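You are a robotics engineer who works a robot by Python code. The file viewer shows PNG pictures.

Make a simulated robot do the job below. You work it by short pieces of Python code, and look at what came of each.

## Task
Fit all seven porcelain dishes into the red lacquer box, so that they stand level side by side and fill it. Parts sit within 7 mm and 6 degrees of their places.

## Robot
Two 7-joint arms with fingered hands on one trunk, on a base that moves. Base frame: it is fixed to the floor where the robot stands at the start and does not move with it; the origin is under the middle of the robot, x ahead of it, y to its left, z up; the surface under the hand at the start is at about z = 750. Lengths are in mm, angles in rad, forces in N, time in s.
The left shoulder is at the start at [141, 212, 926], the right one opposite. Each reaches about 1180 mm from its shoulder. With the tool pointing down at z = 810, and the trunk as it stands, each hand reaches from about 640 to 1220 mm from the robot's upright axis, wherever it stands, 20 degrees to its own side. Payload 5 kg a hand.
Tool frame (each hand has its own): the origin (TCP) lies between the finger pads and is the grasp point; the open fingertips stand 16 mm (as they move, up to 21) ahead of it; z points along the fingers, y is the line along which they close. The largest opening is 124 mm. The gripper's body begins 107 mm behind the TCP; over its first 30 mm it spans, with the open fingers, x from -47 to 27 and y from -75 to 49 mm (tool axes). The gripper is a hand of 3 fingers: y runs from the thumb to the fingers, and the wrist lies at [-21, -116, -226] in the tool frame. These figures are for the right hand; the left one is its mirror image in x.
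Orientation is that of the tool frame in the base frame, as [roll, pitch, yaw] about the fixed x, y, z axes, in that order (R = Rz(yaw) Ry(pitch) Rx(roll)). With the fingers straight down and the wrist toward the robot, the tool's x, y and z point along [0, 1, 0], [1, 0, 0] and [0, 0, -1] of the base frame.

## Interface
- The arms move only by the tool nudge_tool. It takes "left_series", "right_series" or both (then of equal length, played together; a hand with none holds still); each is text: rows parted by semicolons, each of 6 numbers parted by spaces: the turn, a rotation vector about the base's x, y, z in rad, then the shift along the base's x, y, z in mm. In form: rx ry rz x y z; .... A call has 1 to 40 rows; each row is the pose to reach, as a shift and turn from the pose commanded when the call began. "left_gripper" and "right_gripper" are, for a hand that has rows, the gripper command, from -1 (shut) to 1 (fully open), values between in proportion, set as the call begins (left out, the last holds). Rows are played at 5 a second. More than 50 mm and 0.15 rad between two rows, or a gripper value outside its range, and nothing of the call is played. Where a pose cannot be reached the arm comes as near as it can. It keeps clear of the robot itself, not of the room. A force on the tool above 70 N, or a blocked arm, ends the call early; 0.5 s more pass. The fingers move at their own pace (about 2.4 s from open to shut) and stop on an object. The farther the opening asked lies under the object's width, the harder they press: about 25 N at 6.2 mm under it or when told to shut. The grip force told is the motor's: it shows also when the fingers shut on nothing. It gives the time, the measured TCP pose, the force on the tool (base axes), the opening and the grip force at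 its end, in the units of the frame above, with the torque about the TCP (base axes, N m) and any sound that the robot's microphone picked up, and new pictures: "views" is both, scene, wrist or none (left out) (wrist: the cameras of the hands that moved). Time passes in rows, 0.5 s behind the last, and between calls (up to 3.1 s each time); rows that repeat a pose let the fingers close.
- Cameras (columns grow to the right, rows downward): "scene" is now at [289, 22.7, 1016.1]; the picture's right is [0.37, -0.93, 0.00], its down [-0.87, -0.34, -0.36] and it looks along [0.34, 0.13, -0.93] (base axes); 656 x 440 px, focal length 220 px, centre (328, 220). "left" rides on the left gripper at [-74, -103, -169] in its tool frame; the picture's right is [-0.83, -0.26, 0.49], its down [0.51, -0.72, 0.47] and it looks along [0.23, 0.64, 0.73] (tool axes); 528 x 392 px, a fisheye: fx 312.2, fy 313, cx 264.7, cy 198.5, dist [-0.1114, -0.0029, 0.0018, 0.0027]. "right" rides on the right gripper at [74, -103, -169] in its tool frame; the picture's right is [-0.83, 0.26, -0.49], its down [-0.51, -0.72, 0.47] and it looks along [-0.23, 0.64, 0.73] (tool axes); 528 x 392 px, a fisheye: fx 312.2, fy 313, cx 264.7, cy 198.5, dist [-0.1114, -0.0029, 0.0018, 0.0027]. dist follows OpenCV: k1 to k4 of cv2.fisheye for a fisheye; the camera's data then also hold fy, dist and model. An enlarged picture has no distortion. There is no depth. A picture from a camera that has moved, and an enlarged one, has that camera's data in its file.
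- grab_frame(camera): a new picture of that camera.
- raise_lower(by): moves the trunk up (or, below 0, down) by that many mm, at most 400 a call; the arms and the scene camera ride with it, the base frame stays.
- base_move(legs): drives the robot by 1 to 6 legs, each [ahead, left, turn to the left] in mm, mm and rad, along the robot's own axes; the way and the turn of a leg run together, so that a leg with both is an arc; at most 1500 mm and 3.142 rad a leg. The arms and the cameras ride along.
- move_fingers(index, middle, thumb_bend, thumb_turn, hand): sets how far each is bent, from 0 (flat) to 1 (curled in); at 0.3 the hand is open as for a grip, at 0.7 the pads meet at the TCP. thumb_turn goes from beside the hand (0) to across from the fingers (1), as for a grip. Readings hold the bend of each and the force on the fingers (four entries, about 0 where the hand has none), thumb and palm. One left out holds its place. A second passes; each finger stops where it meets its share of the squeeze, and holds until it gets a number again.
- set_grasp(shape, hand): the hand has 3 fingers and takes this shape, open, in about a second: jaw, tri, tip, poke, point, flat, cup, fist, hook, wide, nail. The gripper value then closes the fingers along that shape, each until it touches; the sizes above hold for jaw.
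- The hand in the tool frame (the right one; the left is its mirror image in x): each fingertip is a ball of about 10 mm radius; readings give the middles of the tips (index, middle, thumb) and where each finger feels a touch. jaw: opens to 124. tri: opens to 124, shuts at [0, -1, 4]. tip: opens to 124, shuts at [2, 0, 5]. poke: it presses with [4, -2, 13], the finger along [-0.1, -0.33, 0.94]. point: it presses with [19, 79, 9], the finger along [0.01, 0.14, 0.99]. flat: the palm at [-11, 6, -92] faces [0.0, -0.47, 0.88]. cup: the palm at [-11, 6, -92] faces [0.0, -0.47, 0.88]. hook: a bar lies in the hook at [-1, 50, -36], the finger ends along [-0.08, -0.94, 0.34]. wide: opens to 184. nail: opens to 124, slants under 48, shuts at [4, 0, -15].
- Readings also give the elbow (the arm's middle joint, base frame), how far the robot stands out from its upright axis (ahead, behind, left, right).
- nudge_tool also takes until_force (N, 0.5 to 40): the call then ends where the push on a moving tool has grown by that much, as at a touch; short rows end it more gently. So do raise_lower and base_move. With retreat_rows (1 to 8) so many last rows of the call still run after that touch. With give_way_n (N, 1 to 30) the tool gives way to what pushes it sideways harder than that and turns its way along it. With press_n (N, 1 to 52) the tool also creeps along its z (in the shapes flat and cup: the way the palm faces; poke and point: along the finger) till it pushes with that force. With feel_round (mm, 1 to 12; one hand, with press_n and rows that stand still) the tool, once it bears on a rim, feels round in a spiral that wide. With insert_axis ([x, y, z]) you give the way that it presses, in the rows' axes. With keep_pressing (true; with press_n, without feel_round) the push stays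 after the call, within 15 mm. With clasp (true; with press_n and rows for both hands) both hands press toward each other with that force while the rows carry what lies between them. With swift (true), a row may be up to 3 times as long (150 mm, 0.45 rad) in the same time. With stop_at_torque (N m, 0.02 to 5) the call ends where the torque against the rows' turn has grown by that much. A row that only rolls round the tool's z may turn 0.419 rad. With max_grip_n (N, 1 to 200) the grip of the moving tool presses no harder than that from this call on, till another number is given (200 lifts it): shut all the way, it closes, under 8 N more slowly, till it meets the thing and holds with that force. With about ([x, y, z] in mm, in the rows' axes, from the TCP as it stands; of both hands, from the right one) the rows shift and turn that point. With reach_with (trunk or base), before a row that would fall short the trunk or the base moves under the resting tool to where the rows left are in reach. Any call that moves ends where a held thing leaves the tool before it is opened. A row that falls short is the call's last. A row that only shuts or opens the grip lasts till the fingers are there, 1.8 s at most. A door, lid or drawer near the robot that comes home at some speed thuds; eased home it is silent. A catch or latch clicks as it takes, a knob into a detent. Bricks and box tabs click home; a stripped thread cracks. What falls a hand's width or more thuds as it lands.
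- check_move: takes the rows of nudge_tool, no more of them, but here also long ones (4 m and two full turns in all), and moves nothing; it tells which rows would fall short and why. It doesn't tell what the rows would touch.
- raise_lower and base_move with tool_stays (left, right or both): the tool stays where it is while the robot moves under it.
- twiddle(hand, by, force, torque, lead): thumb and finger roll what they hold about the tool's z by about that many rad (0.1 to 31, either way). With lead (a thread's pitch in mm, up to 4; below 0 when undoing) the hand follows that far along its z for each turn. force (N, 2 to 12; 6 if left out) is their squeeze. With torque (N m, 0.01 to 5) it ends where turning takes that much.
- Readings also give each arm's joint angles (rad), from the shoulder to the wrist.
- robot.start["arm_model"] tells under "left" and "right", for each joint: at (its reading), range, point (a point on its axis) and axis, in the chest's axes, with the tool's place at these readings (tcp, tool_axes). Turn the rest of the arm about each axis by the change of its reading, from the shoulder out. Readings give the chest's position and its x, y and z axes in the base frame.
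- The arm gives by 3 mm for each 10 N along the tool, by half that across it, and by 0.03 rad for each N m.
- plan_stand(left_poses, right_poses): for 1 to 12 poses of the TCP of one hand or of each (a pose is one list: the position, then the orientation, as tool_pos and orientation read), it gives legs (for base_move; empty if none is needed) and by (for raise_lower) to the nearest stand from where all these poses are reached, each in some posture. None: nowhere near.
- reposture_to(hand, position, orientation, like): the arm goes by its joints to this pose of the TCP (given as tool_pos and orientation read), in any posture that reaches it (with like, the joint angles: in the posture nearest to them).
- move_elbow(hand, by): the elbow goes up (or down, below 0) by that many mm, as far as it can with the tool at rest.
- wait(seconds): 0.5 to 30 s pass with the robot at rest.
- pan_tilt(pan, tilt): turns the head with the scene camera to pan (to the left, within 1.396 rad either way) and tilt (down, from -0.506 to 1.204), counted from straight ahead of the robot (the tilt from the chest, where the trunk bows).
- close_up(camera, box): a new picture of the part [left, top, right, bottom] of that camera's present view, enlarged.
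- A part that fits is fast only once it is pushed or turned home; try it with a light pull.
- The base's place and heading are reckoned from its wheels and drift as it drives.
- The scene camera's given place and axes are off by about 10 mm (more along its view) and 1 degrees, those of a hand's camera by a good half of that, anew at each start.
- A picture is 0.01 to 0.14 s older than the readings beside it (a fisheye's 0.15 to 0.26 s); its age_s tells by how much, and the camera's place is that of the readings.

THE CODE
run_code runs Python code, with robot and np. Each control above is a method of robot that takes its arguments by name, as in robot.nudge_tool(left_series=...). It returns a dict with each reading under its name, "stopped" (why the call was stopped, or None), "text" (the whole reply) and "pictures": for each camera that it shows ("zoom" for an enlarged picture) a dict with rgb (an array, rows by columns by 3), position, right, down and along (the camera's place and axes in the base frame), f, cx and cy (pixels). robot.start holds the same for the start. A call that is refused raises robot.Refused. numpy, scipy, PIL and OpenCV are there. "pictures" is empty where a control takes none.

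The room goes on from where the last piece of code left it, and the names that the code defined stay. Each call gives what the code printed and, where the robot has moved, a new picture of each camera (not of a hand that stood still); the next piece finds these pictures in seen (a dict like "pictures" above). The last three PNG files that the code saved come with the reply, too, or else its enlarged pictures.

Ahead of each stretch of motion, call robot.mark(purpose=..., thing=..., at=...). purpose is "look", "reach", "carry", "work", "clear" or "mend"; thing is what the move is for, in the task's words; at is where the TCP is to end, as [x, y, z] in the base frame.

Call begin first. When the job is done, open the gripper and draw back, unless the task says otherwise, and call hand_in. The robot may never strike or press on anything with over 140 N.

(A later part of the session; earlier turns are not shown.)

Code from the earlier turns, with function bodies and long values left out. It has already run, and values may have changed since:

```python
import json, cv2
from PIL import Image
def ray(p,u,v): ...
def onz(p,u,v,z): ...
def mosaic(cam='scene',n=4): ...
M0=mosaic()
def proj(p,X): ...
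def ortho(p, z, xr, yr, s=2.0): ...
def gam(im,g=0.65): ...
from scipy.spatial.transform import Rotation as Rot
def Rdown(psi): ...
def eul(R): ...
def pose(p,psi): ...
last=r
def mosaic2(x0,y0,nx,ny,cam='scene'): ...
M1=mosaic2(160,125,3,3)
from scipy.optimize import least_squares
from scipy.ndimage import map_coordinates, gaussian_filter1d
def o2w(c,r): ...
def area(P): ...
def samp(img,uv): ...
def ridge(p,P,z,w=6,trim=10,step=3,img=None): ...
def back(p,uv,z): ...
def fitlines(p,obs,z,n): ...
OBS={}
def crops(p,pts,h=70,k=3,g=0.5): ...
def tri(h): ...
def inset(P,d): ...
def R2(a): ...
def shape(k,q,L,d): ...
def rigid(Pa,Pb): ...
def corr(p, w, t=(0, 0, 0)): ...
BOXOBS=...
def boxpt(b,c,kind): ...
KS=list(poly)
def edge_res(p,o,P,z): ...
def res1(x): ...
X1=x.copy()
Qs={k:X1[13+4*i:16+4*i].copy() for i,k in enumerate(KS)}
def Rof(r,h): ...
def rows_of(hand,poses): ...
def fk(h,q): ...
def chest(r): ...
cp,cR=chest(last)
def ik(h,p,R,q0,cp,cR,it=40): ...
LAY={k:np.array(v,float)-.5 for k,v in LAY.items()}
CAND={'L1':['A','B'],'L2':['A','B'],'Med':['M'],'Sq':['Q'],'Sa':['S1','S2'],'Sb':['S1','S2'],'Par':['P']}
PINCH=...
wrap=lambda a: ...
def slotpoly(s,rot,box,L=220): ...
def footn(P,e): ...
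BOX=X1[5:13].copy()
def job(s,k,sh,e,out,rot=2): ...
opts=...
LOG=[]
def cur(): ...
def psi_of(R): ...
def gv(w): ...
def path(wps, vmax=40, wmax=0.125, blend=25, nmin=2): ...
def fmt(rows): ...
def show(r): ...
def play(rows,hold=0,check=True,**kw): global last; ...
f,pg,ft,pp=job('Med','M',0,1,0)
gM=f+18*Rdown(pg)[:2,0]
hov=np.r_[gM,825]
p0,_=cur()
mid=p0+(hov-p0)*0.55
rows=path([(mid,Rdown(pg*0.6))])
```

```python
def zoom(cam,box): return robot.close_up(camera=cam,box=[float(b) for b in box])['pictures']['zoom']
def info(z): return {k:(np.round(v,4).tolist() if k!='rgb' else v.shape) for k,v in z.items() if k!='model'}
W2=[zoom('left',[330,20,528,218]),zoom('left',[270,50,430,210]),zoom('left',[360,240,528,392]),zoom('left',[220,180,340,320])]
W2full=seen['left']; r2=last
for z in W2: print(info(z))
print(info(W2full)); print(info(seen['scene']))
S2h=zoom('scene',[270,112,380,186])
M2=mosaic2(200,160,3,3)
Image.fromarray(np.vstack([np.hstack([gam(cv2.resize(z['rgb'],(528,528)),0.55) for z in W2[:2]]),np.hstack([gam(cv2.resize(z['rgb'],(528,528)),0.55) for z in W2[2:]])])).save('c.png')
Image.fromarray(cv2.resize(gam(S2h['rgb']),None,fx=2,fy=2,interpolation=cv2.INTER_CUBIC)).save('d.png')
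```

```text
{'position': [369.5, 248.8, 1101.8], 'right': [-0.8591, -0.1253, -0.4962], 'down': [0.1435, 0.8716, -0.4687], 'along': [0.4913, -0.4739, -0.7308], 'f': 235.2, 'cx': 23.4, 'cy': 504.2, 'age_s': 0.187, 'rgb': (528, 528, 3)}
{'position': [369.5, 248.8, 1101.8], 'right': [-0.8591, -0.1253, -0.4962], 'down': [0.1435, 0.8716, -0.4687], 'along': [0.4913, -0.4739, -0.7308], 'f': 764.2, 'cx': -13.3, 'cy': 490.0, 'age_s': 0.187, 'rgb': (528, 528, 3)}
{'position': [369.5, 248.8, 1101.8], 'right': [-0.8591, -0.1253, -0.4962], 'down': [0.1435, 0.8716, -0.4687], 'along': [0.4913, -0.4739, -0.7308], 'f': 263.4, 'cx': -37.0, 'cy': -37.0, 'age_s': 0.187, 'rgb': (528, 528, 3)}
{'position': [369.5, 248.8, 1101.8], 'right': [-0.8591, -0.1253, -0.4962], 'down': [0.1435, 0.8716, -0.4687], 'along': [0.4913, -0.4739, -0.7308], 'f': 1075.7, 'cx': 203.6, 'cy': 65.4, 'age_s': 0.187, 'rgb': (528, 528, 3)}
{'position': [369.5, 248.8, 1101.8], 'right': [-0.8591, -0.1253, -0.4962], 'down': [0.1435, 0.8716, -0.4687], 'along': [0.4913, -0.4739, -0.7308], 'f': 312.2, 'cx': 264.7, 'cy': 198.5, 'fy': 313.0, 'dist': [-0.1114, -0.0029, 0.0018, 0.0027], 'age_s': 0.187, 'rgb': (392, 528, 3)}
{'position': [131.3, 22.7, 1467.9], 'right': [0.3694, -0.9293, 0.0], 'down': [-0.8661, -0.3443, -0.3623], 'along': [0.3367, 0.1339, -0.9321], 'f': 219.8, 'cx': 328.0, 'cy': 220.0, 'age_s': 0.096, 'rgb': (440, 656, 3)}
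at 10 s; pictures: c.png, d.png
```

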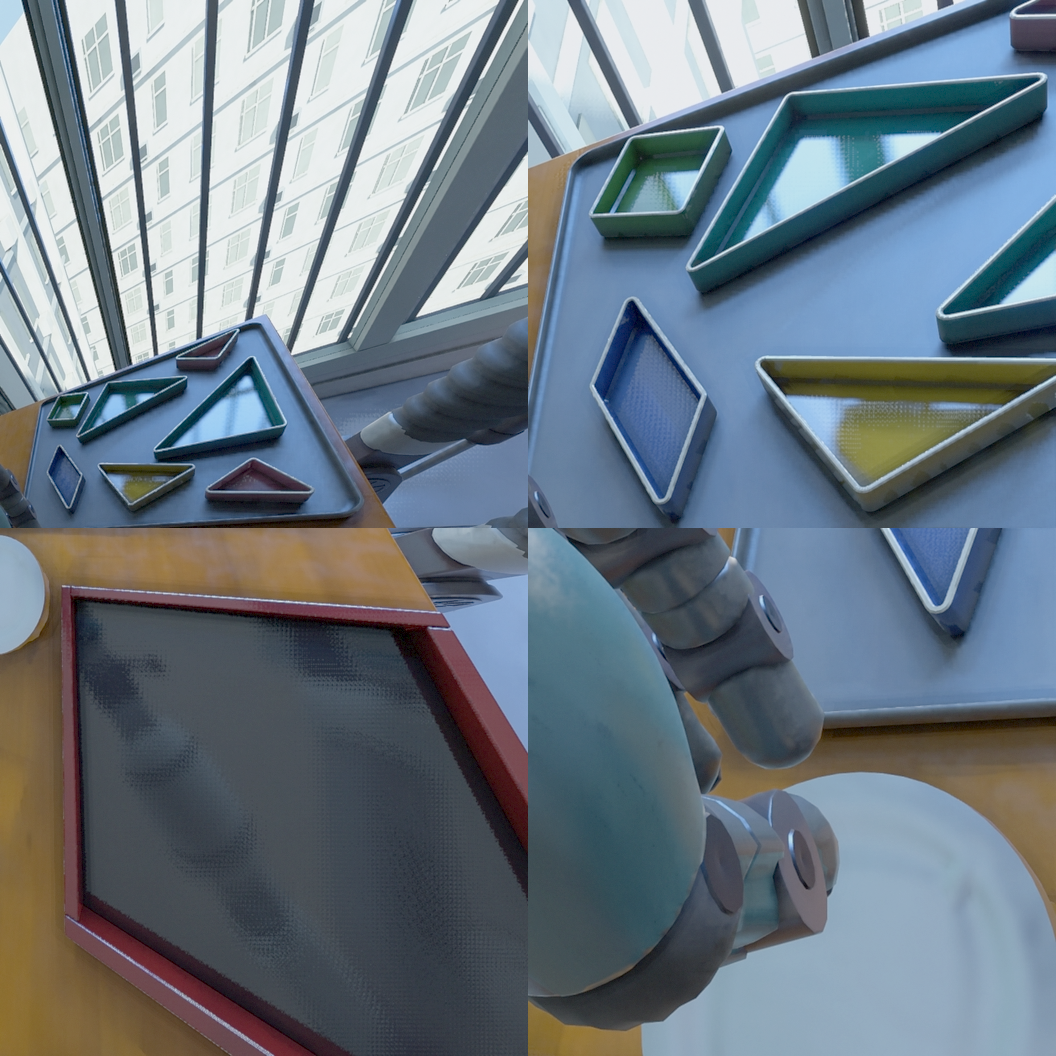

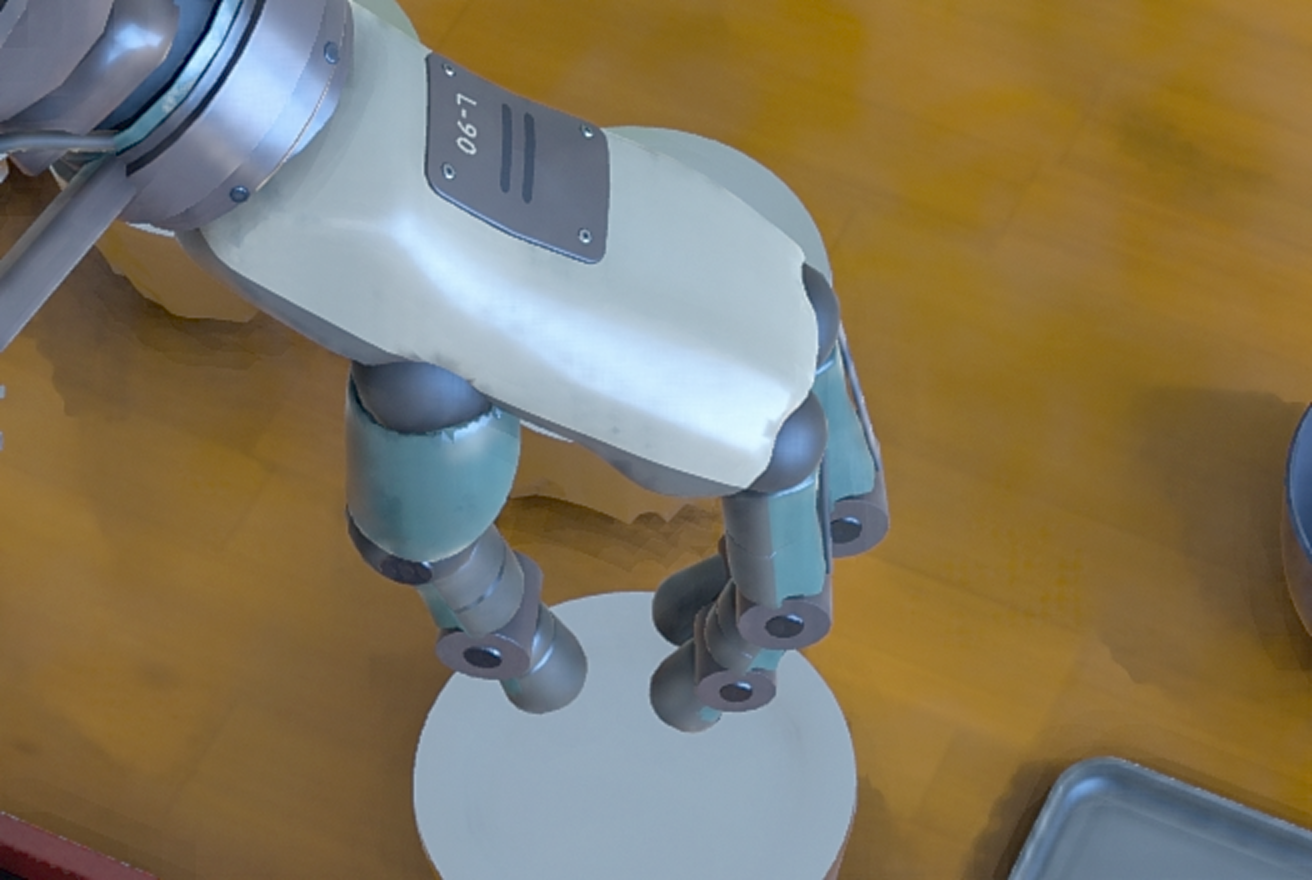

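```python
def wzoom(Xs,margin=6,full=None):
    full=full or seen['left']
    uv=proj(full,np.array(Xs)); lo=np.maximum(uv.min(0)-margin,0); hi=np.minimum(uv.max(0)+margin,[528,392])
    if (hi-lo).min()<8: return None
    return zoom('left',[*lo,*hi])
def P3(P,z): return np.c_[P,np.full(len(P),z)]
VIEWS={'M0':(M0,'s'),'M1':(M1,'s'),'M2':(M2,'s'),'S2h':(S2h,'s'),'W2t':(W2[3],'w'),'W2b':(W2[2],'w')}
for k in KS:
    VIEWS['W2'+k]=(wzoom(P3(shape(k,Qs[k],220,-8),774)),'w')
CAL={'s':np.r_[X1[:3],0,0,0],'w':np.zeros(6)}
def cam(n): p,c=VIEWS[n]; return corr(p,CAL[c][:3],CAL[c][3:])
def draw(p,polys,k=1,g=0.55,pts=()):
    im=cv2.resize(gam(p['rgb'],g),None,fx=k,fy=k,interpolation=cv2.INTER_CUBIC)
    for X in polys:
        X=np.array(X); Y=np.concatenate([np.linspace(X[i],X[(i+1)%len(X)],12) for i in range(len(X))])
        if ((Y-p['position'])@p['along']).min()<20: continue
        cv2.polylines(im,[np.round((proj(p,Y)*k-0.5)*16).astype(np.int32)],True,(255,0,255),1,cv2.LINE_AA,4)
    for X in pts:
        uv=proj(p,X)*k; rr=10*p['f']*k/((X-p['position'])@p['along'])
        cv2.circle(im,tuple(np.round((uv-.5)*16).astype(int)),int(rr*16),(255,255,0),1,cv2.LINE_AA,4)
    return im
def tipsw(r): return np.array(r['left_tool_pos'])+np.array(r['left_fingertips'])@Rof(r,'left').T
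def boxp(b,kind): return np.array([boxpt(b,c,kind) for c in range(4)])
allp=[P3(shape(k,Qs[k],220,2.4),773.5) for k in KS]+[boxp(BOX,'it'),boxp(BOX,'ot')]
ims=[draw(cam(n),allp,pts=tipsw(r2)) for n in ['W2P','W2Q','W2M','W2A','W2B','W2S1','W2S2','W2b','W2t']]
Image.fromarray(np.vstack([np.hstack(ims[i*3:i*3+3]) for i in range(3)])).save('c.png')
Image.fromarray(draw(cam('S2h'),allp,2,pts=tipsw(r2))).save('d.png')
```

```text
at 10 s; pictures: c.png, d.png
```

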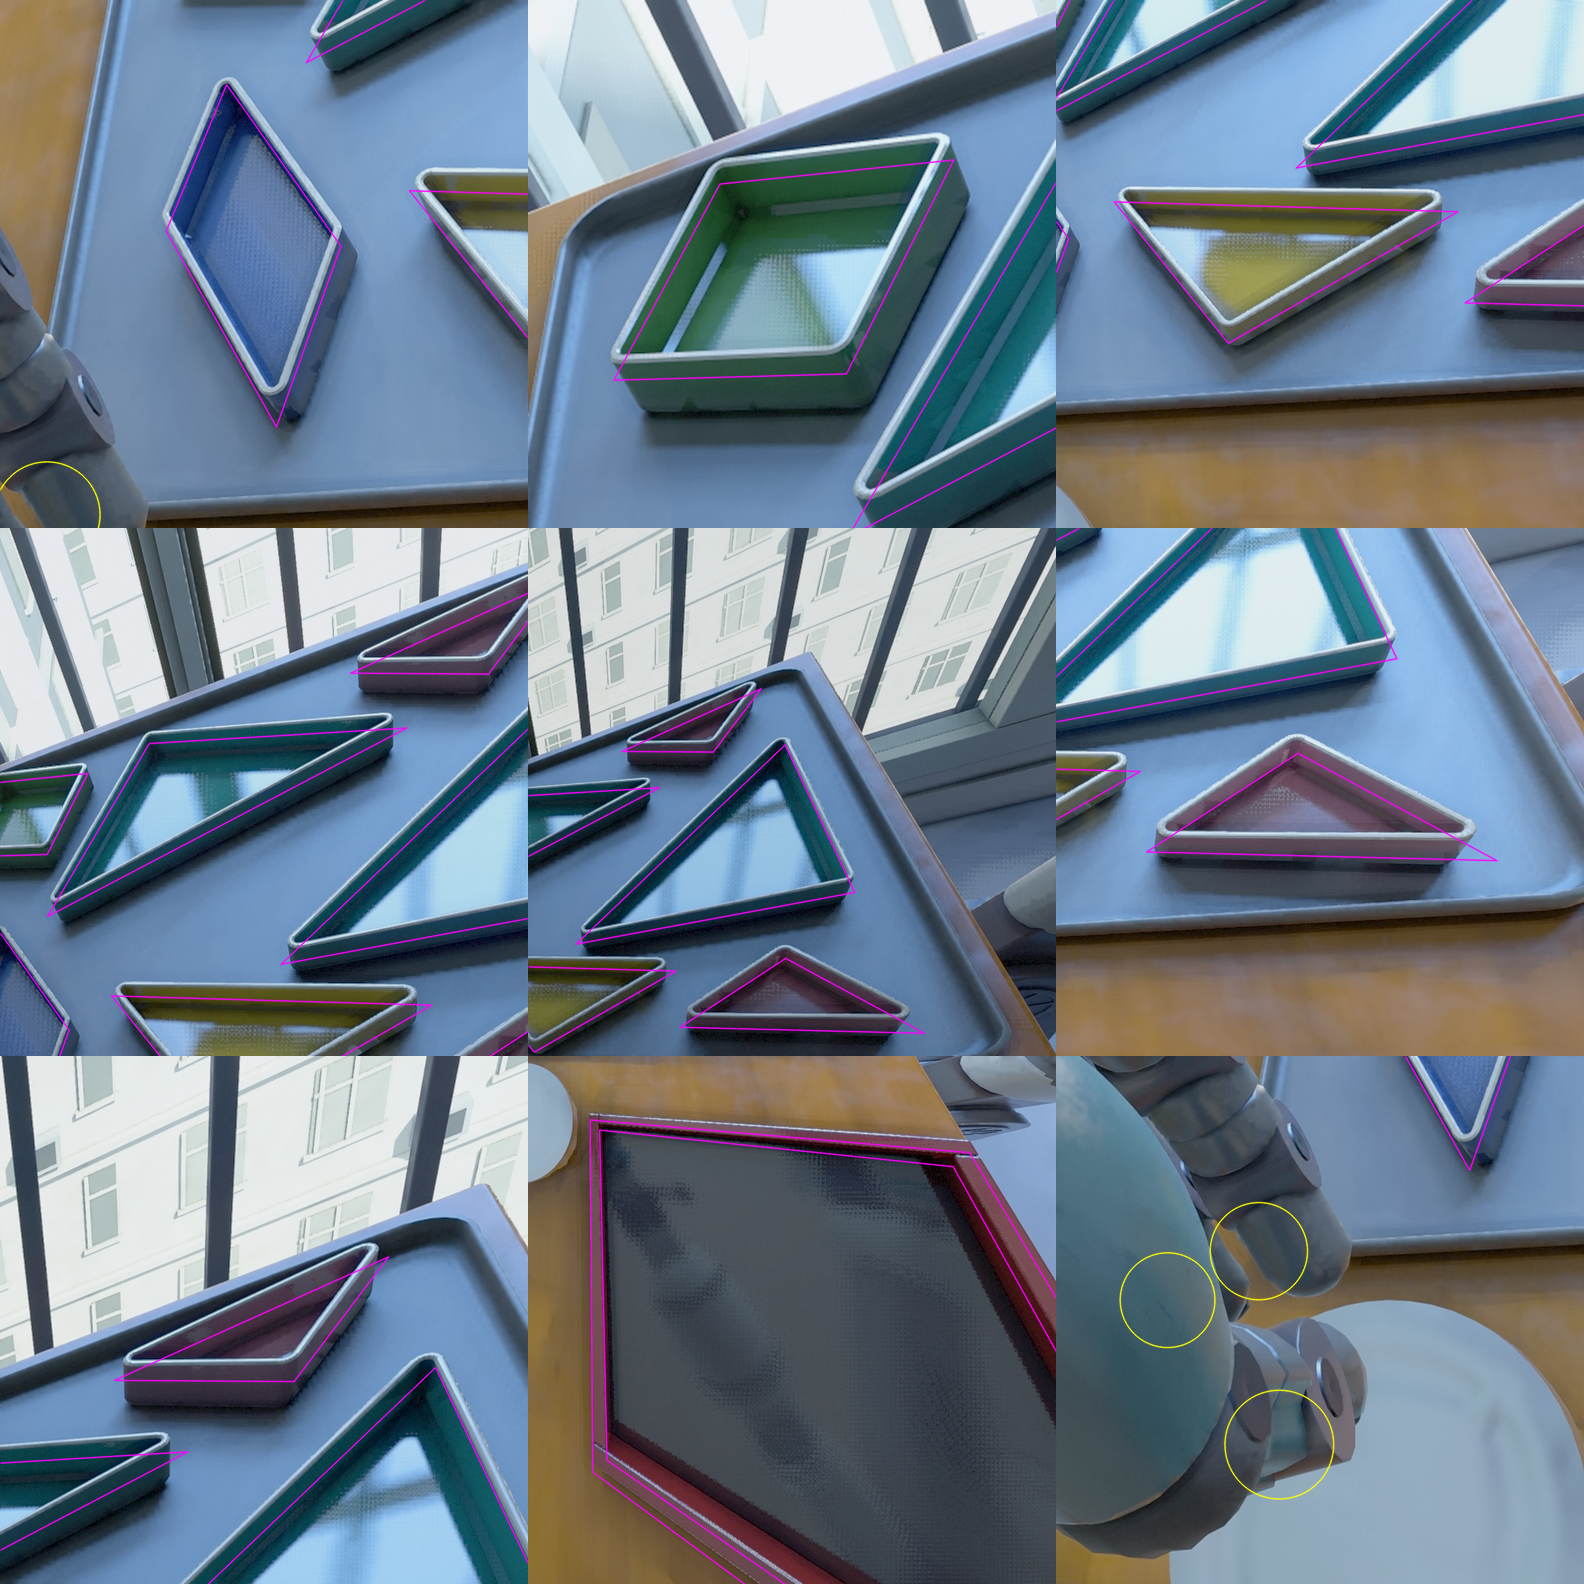

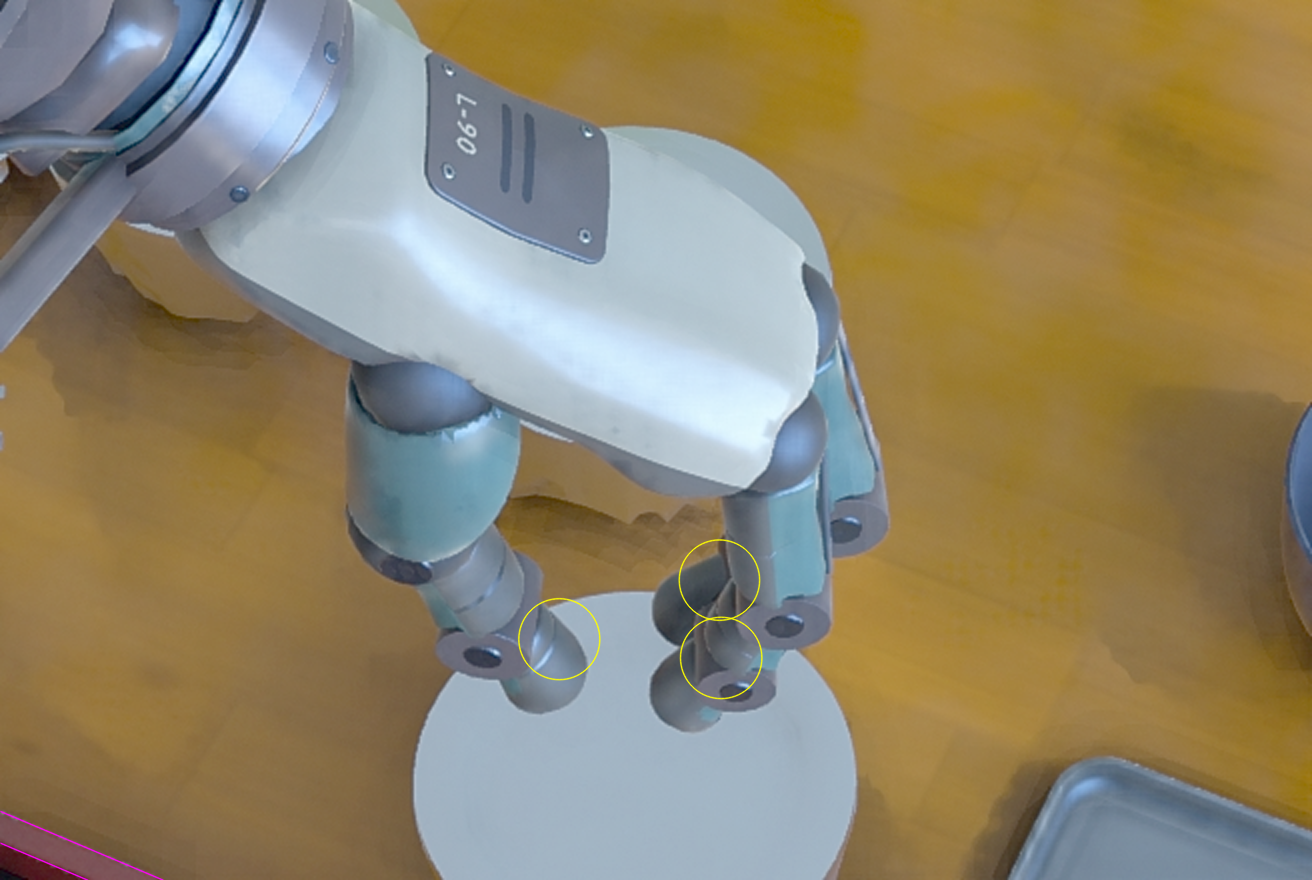

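```python
def ridge(p,P,z,w=4,trim=10,step=4,img=None,wmax=7.5,con=22):
    # P: n x 2 at height z, or n x 3
    if img is None: img=p['rgb'].min(2).astype(float)
    if P.shape[1]==2: P=P3(P,z)
    up=np.cross(P[1]-P[0],P[2]-P[1]); up/=np.linalg.norm(up)
    out=[]; o=np.arange(-w-3,w+3.01,0.1)
    for e in range(len(P)):
        a,b=P[e],P[(e+1)%len(P)]; L=np.linalg.norm(b-a); t=(b-a)/L; n=np.cross(t,up)
        for s in np.arange(trim,L-trim,step):
            X=a+t*(s+np.array([-1.5,-.75,0,.75,1.5]))[:,None,None]+o[None,:,None]*n
            if ((X-p['position'])@p['along']).min()<30: continue
            pr=samp(img,proj(p,X)).mean(0)
            if np.isnan(pr).any(): continue
            sm=gaussian_filter1d(pr,8); rd=sm[30:-30]-np.maximum(sm[:-60],sm[60:]); i=np.argmax(rd)+30
            if i<=30 or i>=len(o)-31: continue
            pk=pr[i-7:i+8].mean(); bl=np.median(pr[max(0,i-36):i-24]); br=np.median(pr[i+25:i+37])
            if pk-max(bl,br)<con: continue
            l=i
            while l>0 and pr[l]>(pk+bl)/2: l-=1
            h=i
            while h<len(o)-1 and pr[h]>(pk+br)/2: h+=1
            c=(o[l]+o[h])/2; wd=o[h]-o[l]
            if wd>wmax or wd<1.8: continue
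            uv=proj(p,a+t*s+c*n); out.append((e,uv[0],uv[1],wd))
    return np.array(out).reshape(-1,4)
# rough start for the hand camera from a few rim corners
man=[('W2Q','Q',[(618-528,358),(712-528,163),(946-528,135),(845-528,348)]),('W2P','P',[(226,72),(167,216),(275,404),(338,232)]),('W2S1','S1',[(1297-1056,735-528),(1145-1056,835-528),(1495-1056,838-528)])]
def rm(v):
    r=[]
    for n,k,uv in man:
        pr=proj(corr(VIEWS[n][0],v[:3],v[3:]),P3(shape(k,Qs[k],220,2.4),773.5))
        for q in uv: j=np.argmin(np.linalg.norm(pr-q,axis=1)); r+=list(pr[j]-q)
    return np.r_[r,v[3:]*0.2,v[:3]*100]
CAL['w']=least_squares(rm,np.zeros(6)).x; print(CAL['w'].round(3))
ST=dict(L=220.,d=2.4,zr=773.5)
def detect(n,ks,w=4):
    p=cam(n); img=p['rgb'].min(2).astype(float)
    for k in ks:
        o=ridge(p,shape(k,Qs[k],ST['L'],ST['d']),ST['zr'],w=w,img=img)
        if len(o)>5: OBS[(n,k)]=o
for k in KS: detect('W2'+k,[k],5)
detect('M2',KS); detect('M1',KS); detect('M0',KS)
print({k:len(v) for k,v in OBS.items()})
BOXOBS['W2b']=[(1,'ot',62.5,58),(1,'it',72,68.5),(2,'ot',443,85),(2,'it',428,99),(0,'ot',66,406),(0,'it',78,391)]
TIPOBS=[('S2h',tipsw(r2)[0],346,344.5,1),('S2h',tipsw(r2)[1],347,303,1),('S2h',tipsw(r2)[2],271,334,1),('W2t',tipsw(r2)[0],247,190,1)]
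def bundle(verbose=True):
    global BOX
    grp=sorted({n[:2] for n in VIEWS})
    def unpack(x):
        cal={'s':x[:6],'w':x[6:12]}; g={n:x[44+6*i:50+6*i] for i,n in enumerate(grp)}
        C={}
        for n,(p,c) in VIEWS.items():
            gg=g[{'S2':'M2'}.get(n[:2],n[:2])]; C[n]=corr(p,cal[c][:3]+gg[:3],cal[c][3:]+gg[3:])
        return C,g
    def res(x):
        C,g=unpack(x); L,d,zr=x[12:15]; b=x[15:23]; r=[]
        for (n,k),o in OBS.items():
            i=KS.index(k); r.append(edge_res(C[n],o,shape(k,x[23+3*i:26+3*i],L,d),zr)/0.6)
        for n in BOXOBS:
            for c,kind,u,v in BOXOBS[n]:
                X=boxpt(b,c,kind); r.append((proj(C[n],X)-[u,v])*((X-C[n]['position'])@C[n]['along'])/C[n]['f']/0.6)
        for n,X,u,v,s in TIPOBS: r.append((proj(C[n],X)-[u,v])*((X-C[n]['position'])@C[n]['along'])/C[n]['f']/s)
        r+=[x[:3]/0.02,x[3:6]/10,x[6:9]/0.012,x[9:12]/6]
        for n in grp: r+=[g[n][:3]/0.0008,g[n][3:]/0.4]
        return np.concatenate(r)
    x0=np.r_[CAL['s'],CAL['w'],ST['L'],ST['d'],ST['zr'],BOX,np.concatenate([Qs[k] for k in KS]),np.zeros(6*len(grp))]
    s=least_squares(res,x0,loss='soft_l1',f_scale=1,x_scale='jac'); x=s.x
    CAL['s'],CAL['w']=x[:6].copy(),x[6:12].copy(); ST['L'],ST['d'],ST['zr']=x[12:15]; BOX=x[15:23].copy()
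    for i,k in enumerate(KS): Qs[k]=x[23+3*i:26+3*i].copy()
    sd=np.sqrt(np.diag(np.linalg.pinv(s.jac.T@s.jac)))
    if verbose:
        np.set_printoptions(suppress=True,linewidth=170)
        print('rms',np.sqrt(np.mean(s.fun**2)).round(3),'\nscene',np.degrees(x[:3]).round(2),x[3:6].round(1),sd[3:6].round(1),'wrist',np.degrees(x[6:9]).round(2),x[9:12].round(1),sd[9:12].round(1),'\n',{k:round(v,2) for k,v in ST.items()},sd[12:15].round(2),'box',BOX.round(3),sd[15:23].round(2))
        print({k:Qs[k].round(2).tolist() for k in KS}); C,g=unpack(x)
        for n in grp: print(n,np.degrees(g[n][:3]).round(2),g[n][3:].round(2))
        print('tips',[(proj(C[n],X)-[u,v]).round(1).tolist() for n,X,u,v,s_ in TIPOBS])
    return s
s=bundle()
for k in KS: detect('W2'+k,[k],3)
s=bundle()
allp=[P3(shape(k,Qs[k],ST['L'],ST['d']),ST['zr']) for k in KS]+[boxp(BOX,'it'),boxp(BOX,'ot'),boxp(BOX,'if')]
ims=[draw(cam(n),allp,pts=tipsw(r2)) for n in ['W2P','W2Q','W2M','W2A','W2B','W2S1','W2S2','W2b','W2t']]
Image.fromarray(np.vstack([np.hstack(ims[i*3:i*3+3]) for i in range(3)])).save('c.png')
```

```text
[-2.000e-03 -8.000e-03  1.000e-02  2.939e+00  4.596e+00 -2.314e+00]
{('M1', 'P'): 68, ('M1', 'Q'): 56, ('M1', 'M'): 73, ('M1', 'A'): 112, ('M1', 'B'): 112, ('M1', 'S1'): 46, ('M1', 'S2'): 46, ('M0', 'P'): 68, ('M0', 'Q'): 56, ('M0', 'M'): 73, ('M0', 'A'): 108, ('M0', 'B'): 85, ('M0', 'S1'): 46, ('W2P', 'P'): 68, ('W2Q', 'Q'): 56, ('W2M', 'M'): 72, ('W2A', 'A'): 101, ('W2B', 'B'): 92, ('W2S1', 'S1'): 45, ('W2S2', 'S2'): 35, ('M2', 'P'): 68, ('M2', 'Q'): 56, ('M2', 'M'): 73, ('M2', 'A'): 112, ('M2', 'B'): 112, ('M2', 'S1'): 46, ('M2', 'S2'): 46, ('M0', 'S2'): 9}
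rms 0.287 
scene [ 0.44 -0.84 -0.43] [ 4.8 -5.4 -4.6] [1.6 1.  2. ] wrist [ 0.25 -0.23  0.65] [-5.3  2.  -1.3] [0.9 1.3 1.9] 
 {'L': np.float64(219.98), 'd': np.float64(2.39), 'zr': np.float64(779.96)} [0.45 0.06 1.7 ] box [327.963 315.431  -0.051 219.949   9.67  783.524 765.966 756.875] [1.42 1.14 0.   0.48 0.23 1.76 1.83 1.84]
{'P': [515.4, -12.31, -1.1], 'Q': [515.45, -195.46, 2.74], 'M': [395.15, 26.56, -0.31], 'A': [405.32, -155.13, -2.84], 'B': [272.9, -58.59, 0.74], 'S1': [273.87, 63.49, 2.92], 'S2': [260.57, -206.25, 0.13]}
M0 [ 0.01  0.02 -0.02] [-0.06  0.05 -0.03]
M1 [-0.01 -0.01  0.01] [-0.03  0.02 -0.14]
M2 [-0.01 -0.01  0.01] [ 0.1  -0.07  0.18]
S2 [ 0. -0.  0.] [0. 0. 0.]
W2 [ 0. -0.  0.] [-0.02  0.01 -0.01]
tips [[1.8, -0.8], [-0.2, 1.9], [-3.6, 0.8], [-12.6, -0.6]]
rms 0.286 
scene [ 0.44 -0.84 -0.43] [ 4.8 -5.4 -4.7] [1.6 1.  2. ] wrist [ 0.25 -0.22  0.65] [-5.3  2.  -1.3] [0.9 1.3 1.9] 
 {'L': np.float64(219.99), 'd': np.float64(2.4), 'zr': np.float64(779.96)} [0.45 0.06 1.7 ] box [327.968 315.444  -0.051 219.952   9.67  783.527 765.97  756.876] [1.42 1.14 0.   0.48 0.23 1.76 1.83 1.84]
{'P': [515.39, -12.31, -1.1], 'Q': [515.42, -195.46, 2.74], 'M': [395.14, 26.57, -0.31], 'A': [405.3, -155.13, -2.84], 'B': [272.88, -58.58, 0.74], 'S1': [273.85, 63.5, 2.92], 'S2': [260.54, -206.24, 0.13]}
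M0 [ 0.01  0.02 -0.02] [-0.06  0.05 -0.03]
M1 [-0.01 -0.01  0.01] [-0.03  0.02 -0.14]
M2 [-0.01 -0.01  0.01] [ 0.1  -0.07  0.18]
S2 [-0.  0.  0.] [-0.  0. -0.]
W2 [ 0. -0.  0.] [-0.02  0.01 -0.01]
tips [[1.8, -0.8], [-0.2, 1.9], [-3.6, 0.8], [-12.5, -0.6]]
at 10 s; pictures: c.png
```

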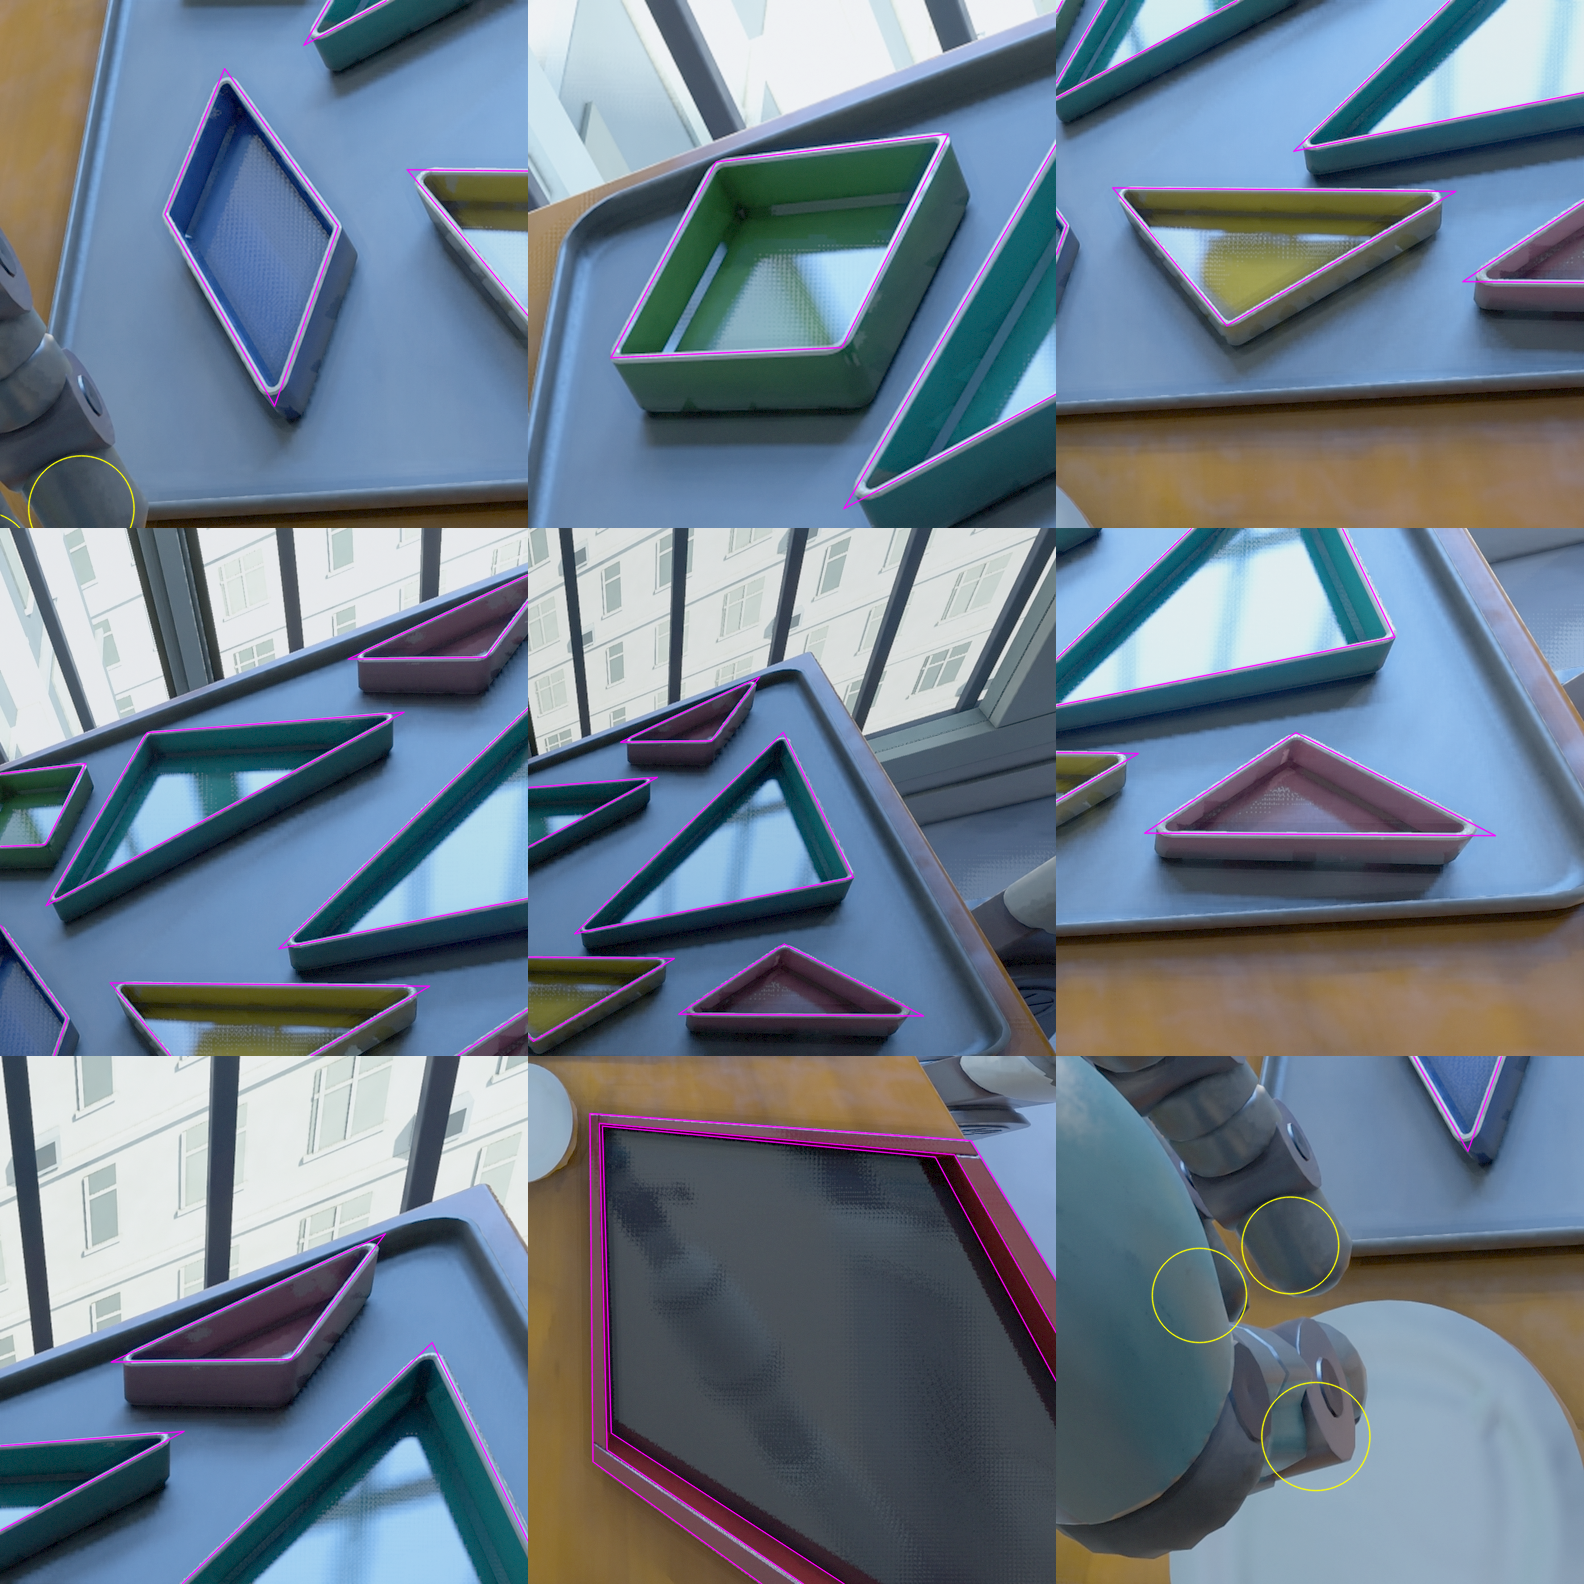

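```python
st=robot.start
a=draw(corr(st['pictures']['left'],CAL['w'][:3],CAL['w'][3:]),[],2.5,pts=[])
pc=corr(st['pictures']['left'],CAL['w'][:3],CAL['w'][3:])
for X in tipsw(st):
    uv=proj(pc,X)*2.5; cv2.circle(a,tuple(uv.round().astype(int)),int(10*312*2.5/np.linalg.norm(X-pc['position'])),(255,255,0),1)
z=zoom('left',[240,235,315,310]); b=draw(corr(z,CAL['w'][:3],CAL['w'][3:]),[],1.5,0.45,pts=tipsw(r2))
Image.fromarray(np.hstack([a[188:980,300:1000],b])).save('c.png')
Image.fromarray(draw(cam('S2h'),[],2,pts=tipsw(r2))).save('d.png')
print(r2['text'])
```

```text
t: 9.6
left_tool_pos: [481.1, 188.0, 931.4]
left_orientation: [-3.142, -0.004, 0.451]
left_force: [0.1, 0.9, -0.3]
left_moment: [-0.01, 0.03, -0.01]
left_gripper_width: 20.5
left_gripper_force: 0.1
left_shape: jaw
left_bend: [0.65, 0.64, 0.64, 1.0]
left_finger forces: [0.0, 0.1, 0.0, 0.0, 0.0, 0.0]
left_fingertips: [[-8.2, 19.0, 3.5], [14.8, 19.9, 3.6], [-0.1, -20.5, 3.8]]
left_joint angles: [1.138, 1.232, -1.26, 2.25, 1.269, -0.798, -0.155]
left_elbow: [186.9, 650.0, 1230.4]
right_tool_pos: [825.0, -63.3, 1411.1]
right_orientation: [-3.141, -0.001, 1.571]
right_force: [-0.2, 0.0, 0.1]
right_moment: [-0.02, -0.02, -0.01]
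right_gripper_width: 123.8
right_gripper_force: 0.0
right_shape: jaw
right_bend: [0.3, 0.3, 0.3, 0.97]
right_finger forces: [0.0, 0.0, 0.0, 0.0, 0.0, 0.0]
right_fingertips: [[8.8, 71.0, 4.3], [-16.5, 72.0, 5.0], [0.5, -72.4, 1.0]]
right_joint angles: [2.086, 0.487, -1.326, 1.414, -1.918, 1.569, -2.257]
right_elbow: [455.7, -404.3, 1462.3]
left joints allow a turn about the tool's z of: [3.316, -2.443]
trunk travel left (down, up): [-525.0, 38.0]
robot x, y, heading: [4.0, 0.8, 0.001]
stands out: [920.0, 260.0, 736.0, 495.0]
chest position: [13.8, -0.2, 1348.7]
chest axes: [[0.9662, 0.0, -0.2578], [0.0, 1.0, 0.0], [0.2578, 0.0, 0.9662]]
head pan, tilt: [0.379, 1.201]
at 10 s; pictures: c.png, d.png
```

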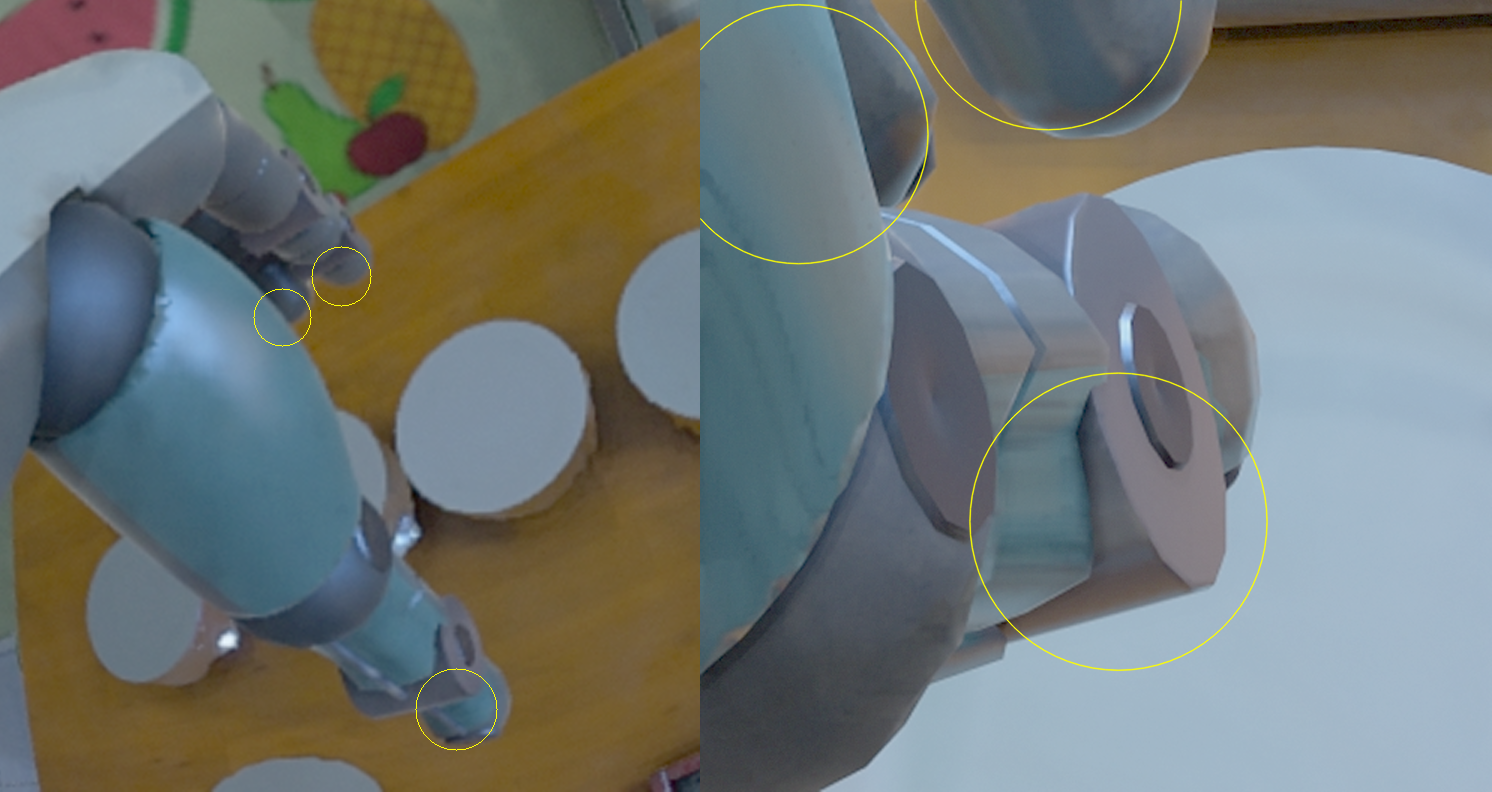

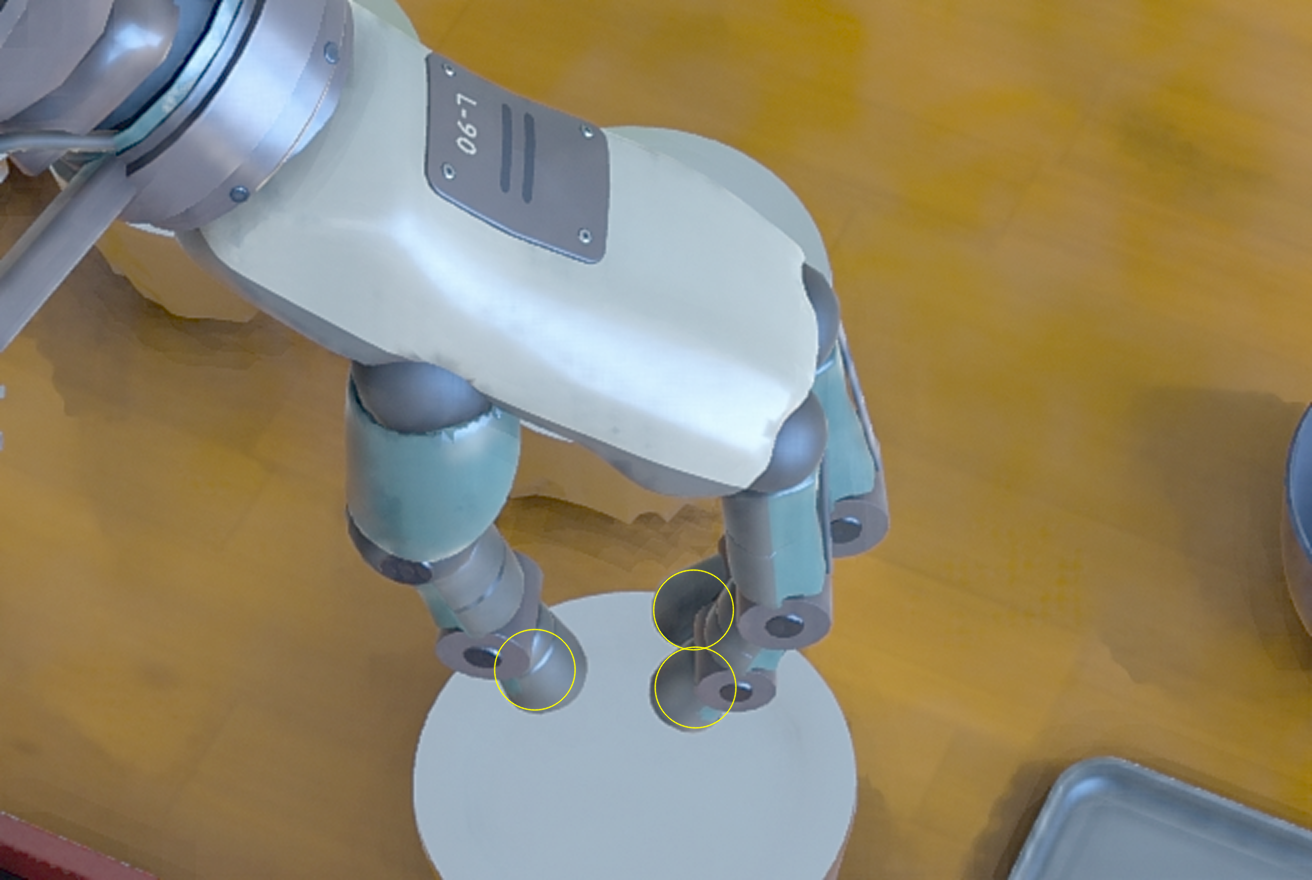

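```python
g=robot.grab_frame(camera='left'); print(g['text']); gp=g['pictures']['left']; print(info(gp))
out=[]
for p in (W2full,gp):
    pc=corr(p,CAL['w'][:3],CAL['w'][3:]); a=draw(pc,[],4,0.45)
    for X in tipsw(r2):
        uv=proj(pc,X)*4; cv2.circle(a,tuple(uv.round().astype(int)),int(10*312*4/np.linalg.norm(X-pc['position'])),(255,255,0),1)
    out.append(a[600:1400,700:1400])
Image.fromarray(np.hstack(out)).save('c.png')
```

```text
taken
{'position': [369.5, 248.8, 1101.8], 'right': [-0.8591, -0.1253, -0.4962], 'down': [0.1435, 0.8716, -0.4687], 'along': [0.4913, -0.4739, -0.7308], 'f': 312.2, 'cx': 264.7, 'cy': 198.5, 'fy': 313.0, 'dist': [-0.1114, -0.0029, 0.0018, 0.0027], 'age_s': 0.187, 'rgb': (392, 528, 3)}
at 10 s; pictures: c.png
```

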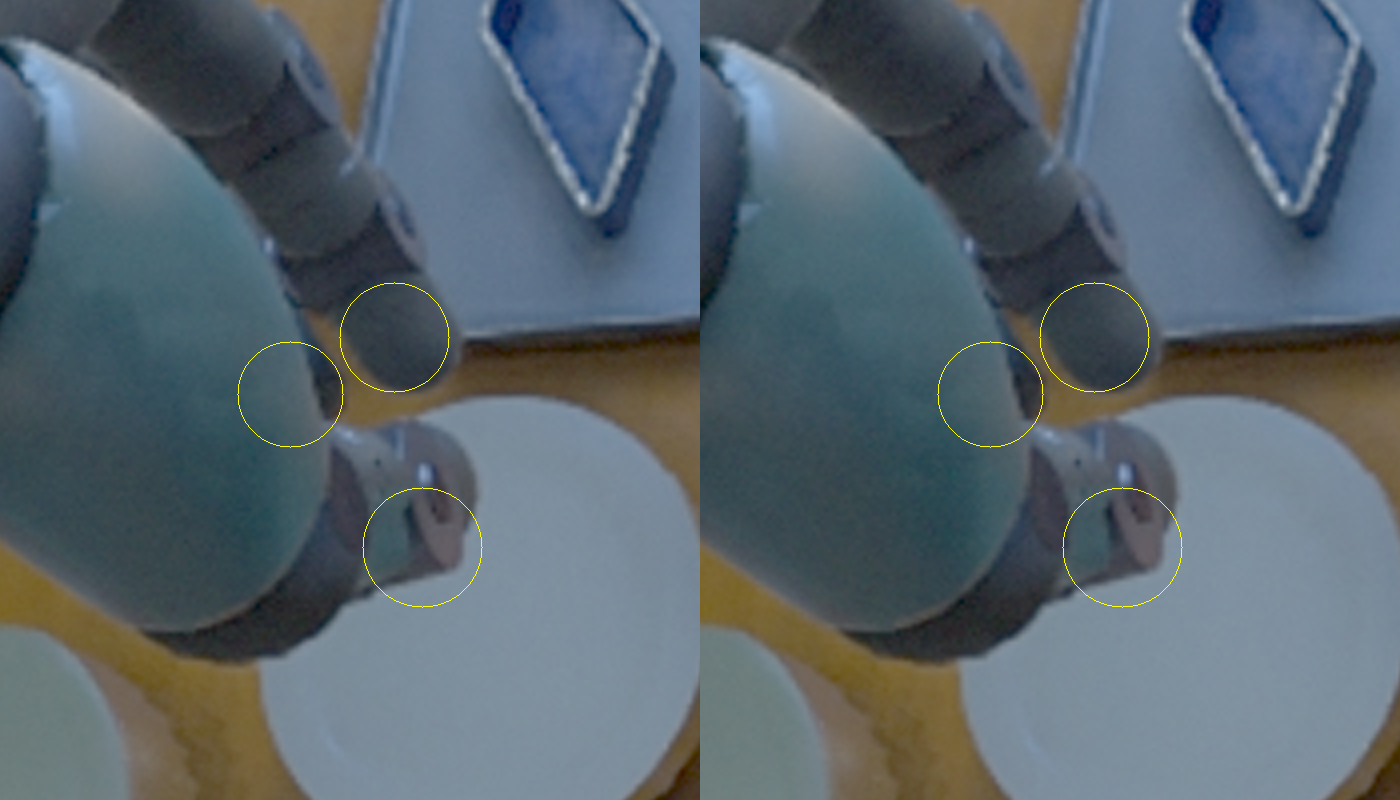

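```python
f,pg,ft,pp=job('Med','M',0,1,0)
gM=f+16*Rdown(pg)[:2,0]
rows=path([(np.r_[gM,818],Rdown(pg))]); print(len(rows),gM,np.degrees(pg))
r3=play(rows,hold=1)
W3full=seen_w=robot.grab_frame(camera='left')['pictures']['left']
pc=corr(W3full,CAL['w'][:3],CAL['w'][3:]); a=draw(pc,allp,3,0.5)
for X in tipsw(r3):
    uv=proj(pc,X)*3; cv2.circle(a,tuple(uv.round().astype(int)),int(10*312*3/np.linalg.norm(X-pc['position'])),(255,255,0),1)
Image.fromarray(a).save('c.png')
sc=robot.grab_frame(camera='scene')['pictures']['scene']; u,v=proj(sc,r3['left_tool_pos'])
S3h=zoom('scene',[u-55,v-45,u+55,v+29])
Image.fromarray(draw(corr(S3h,CAL['s'][:3],CAL['s'][3:]),allp,2,pts=tipsw(r3))).save('d.png')
```

```text
9 [403.20595744  -0.71653749] -107.73993307177867
t 11.8 stopped None pos [402.8, -1.5, 818.0] psi -107.99 z-axis [-0.0005  0.005  -1.    ] F [0.2, -0.7, -1.0] M [0.01, 0.0, 0.02] 
  w 20.6 gf 0.1 tips [[-8.2, 19.0, 3.5], [14.8, 19.9, 3.6], [-0.1, -20.6, 5.1]] ff [0.1, 0.0, 0.1, 0.0, 0.0, 0.0] chest [15.6, 0.4, 1346.3] 
  q [1.145, 0.766, -1.475, 2.08, 1.353, -0.953, -0.712]
  >> left joints allow a turn about the tool's z of: [3.491, -2.793]
at 12 s; pictures: scene, left, c.png, d.png
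```

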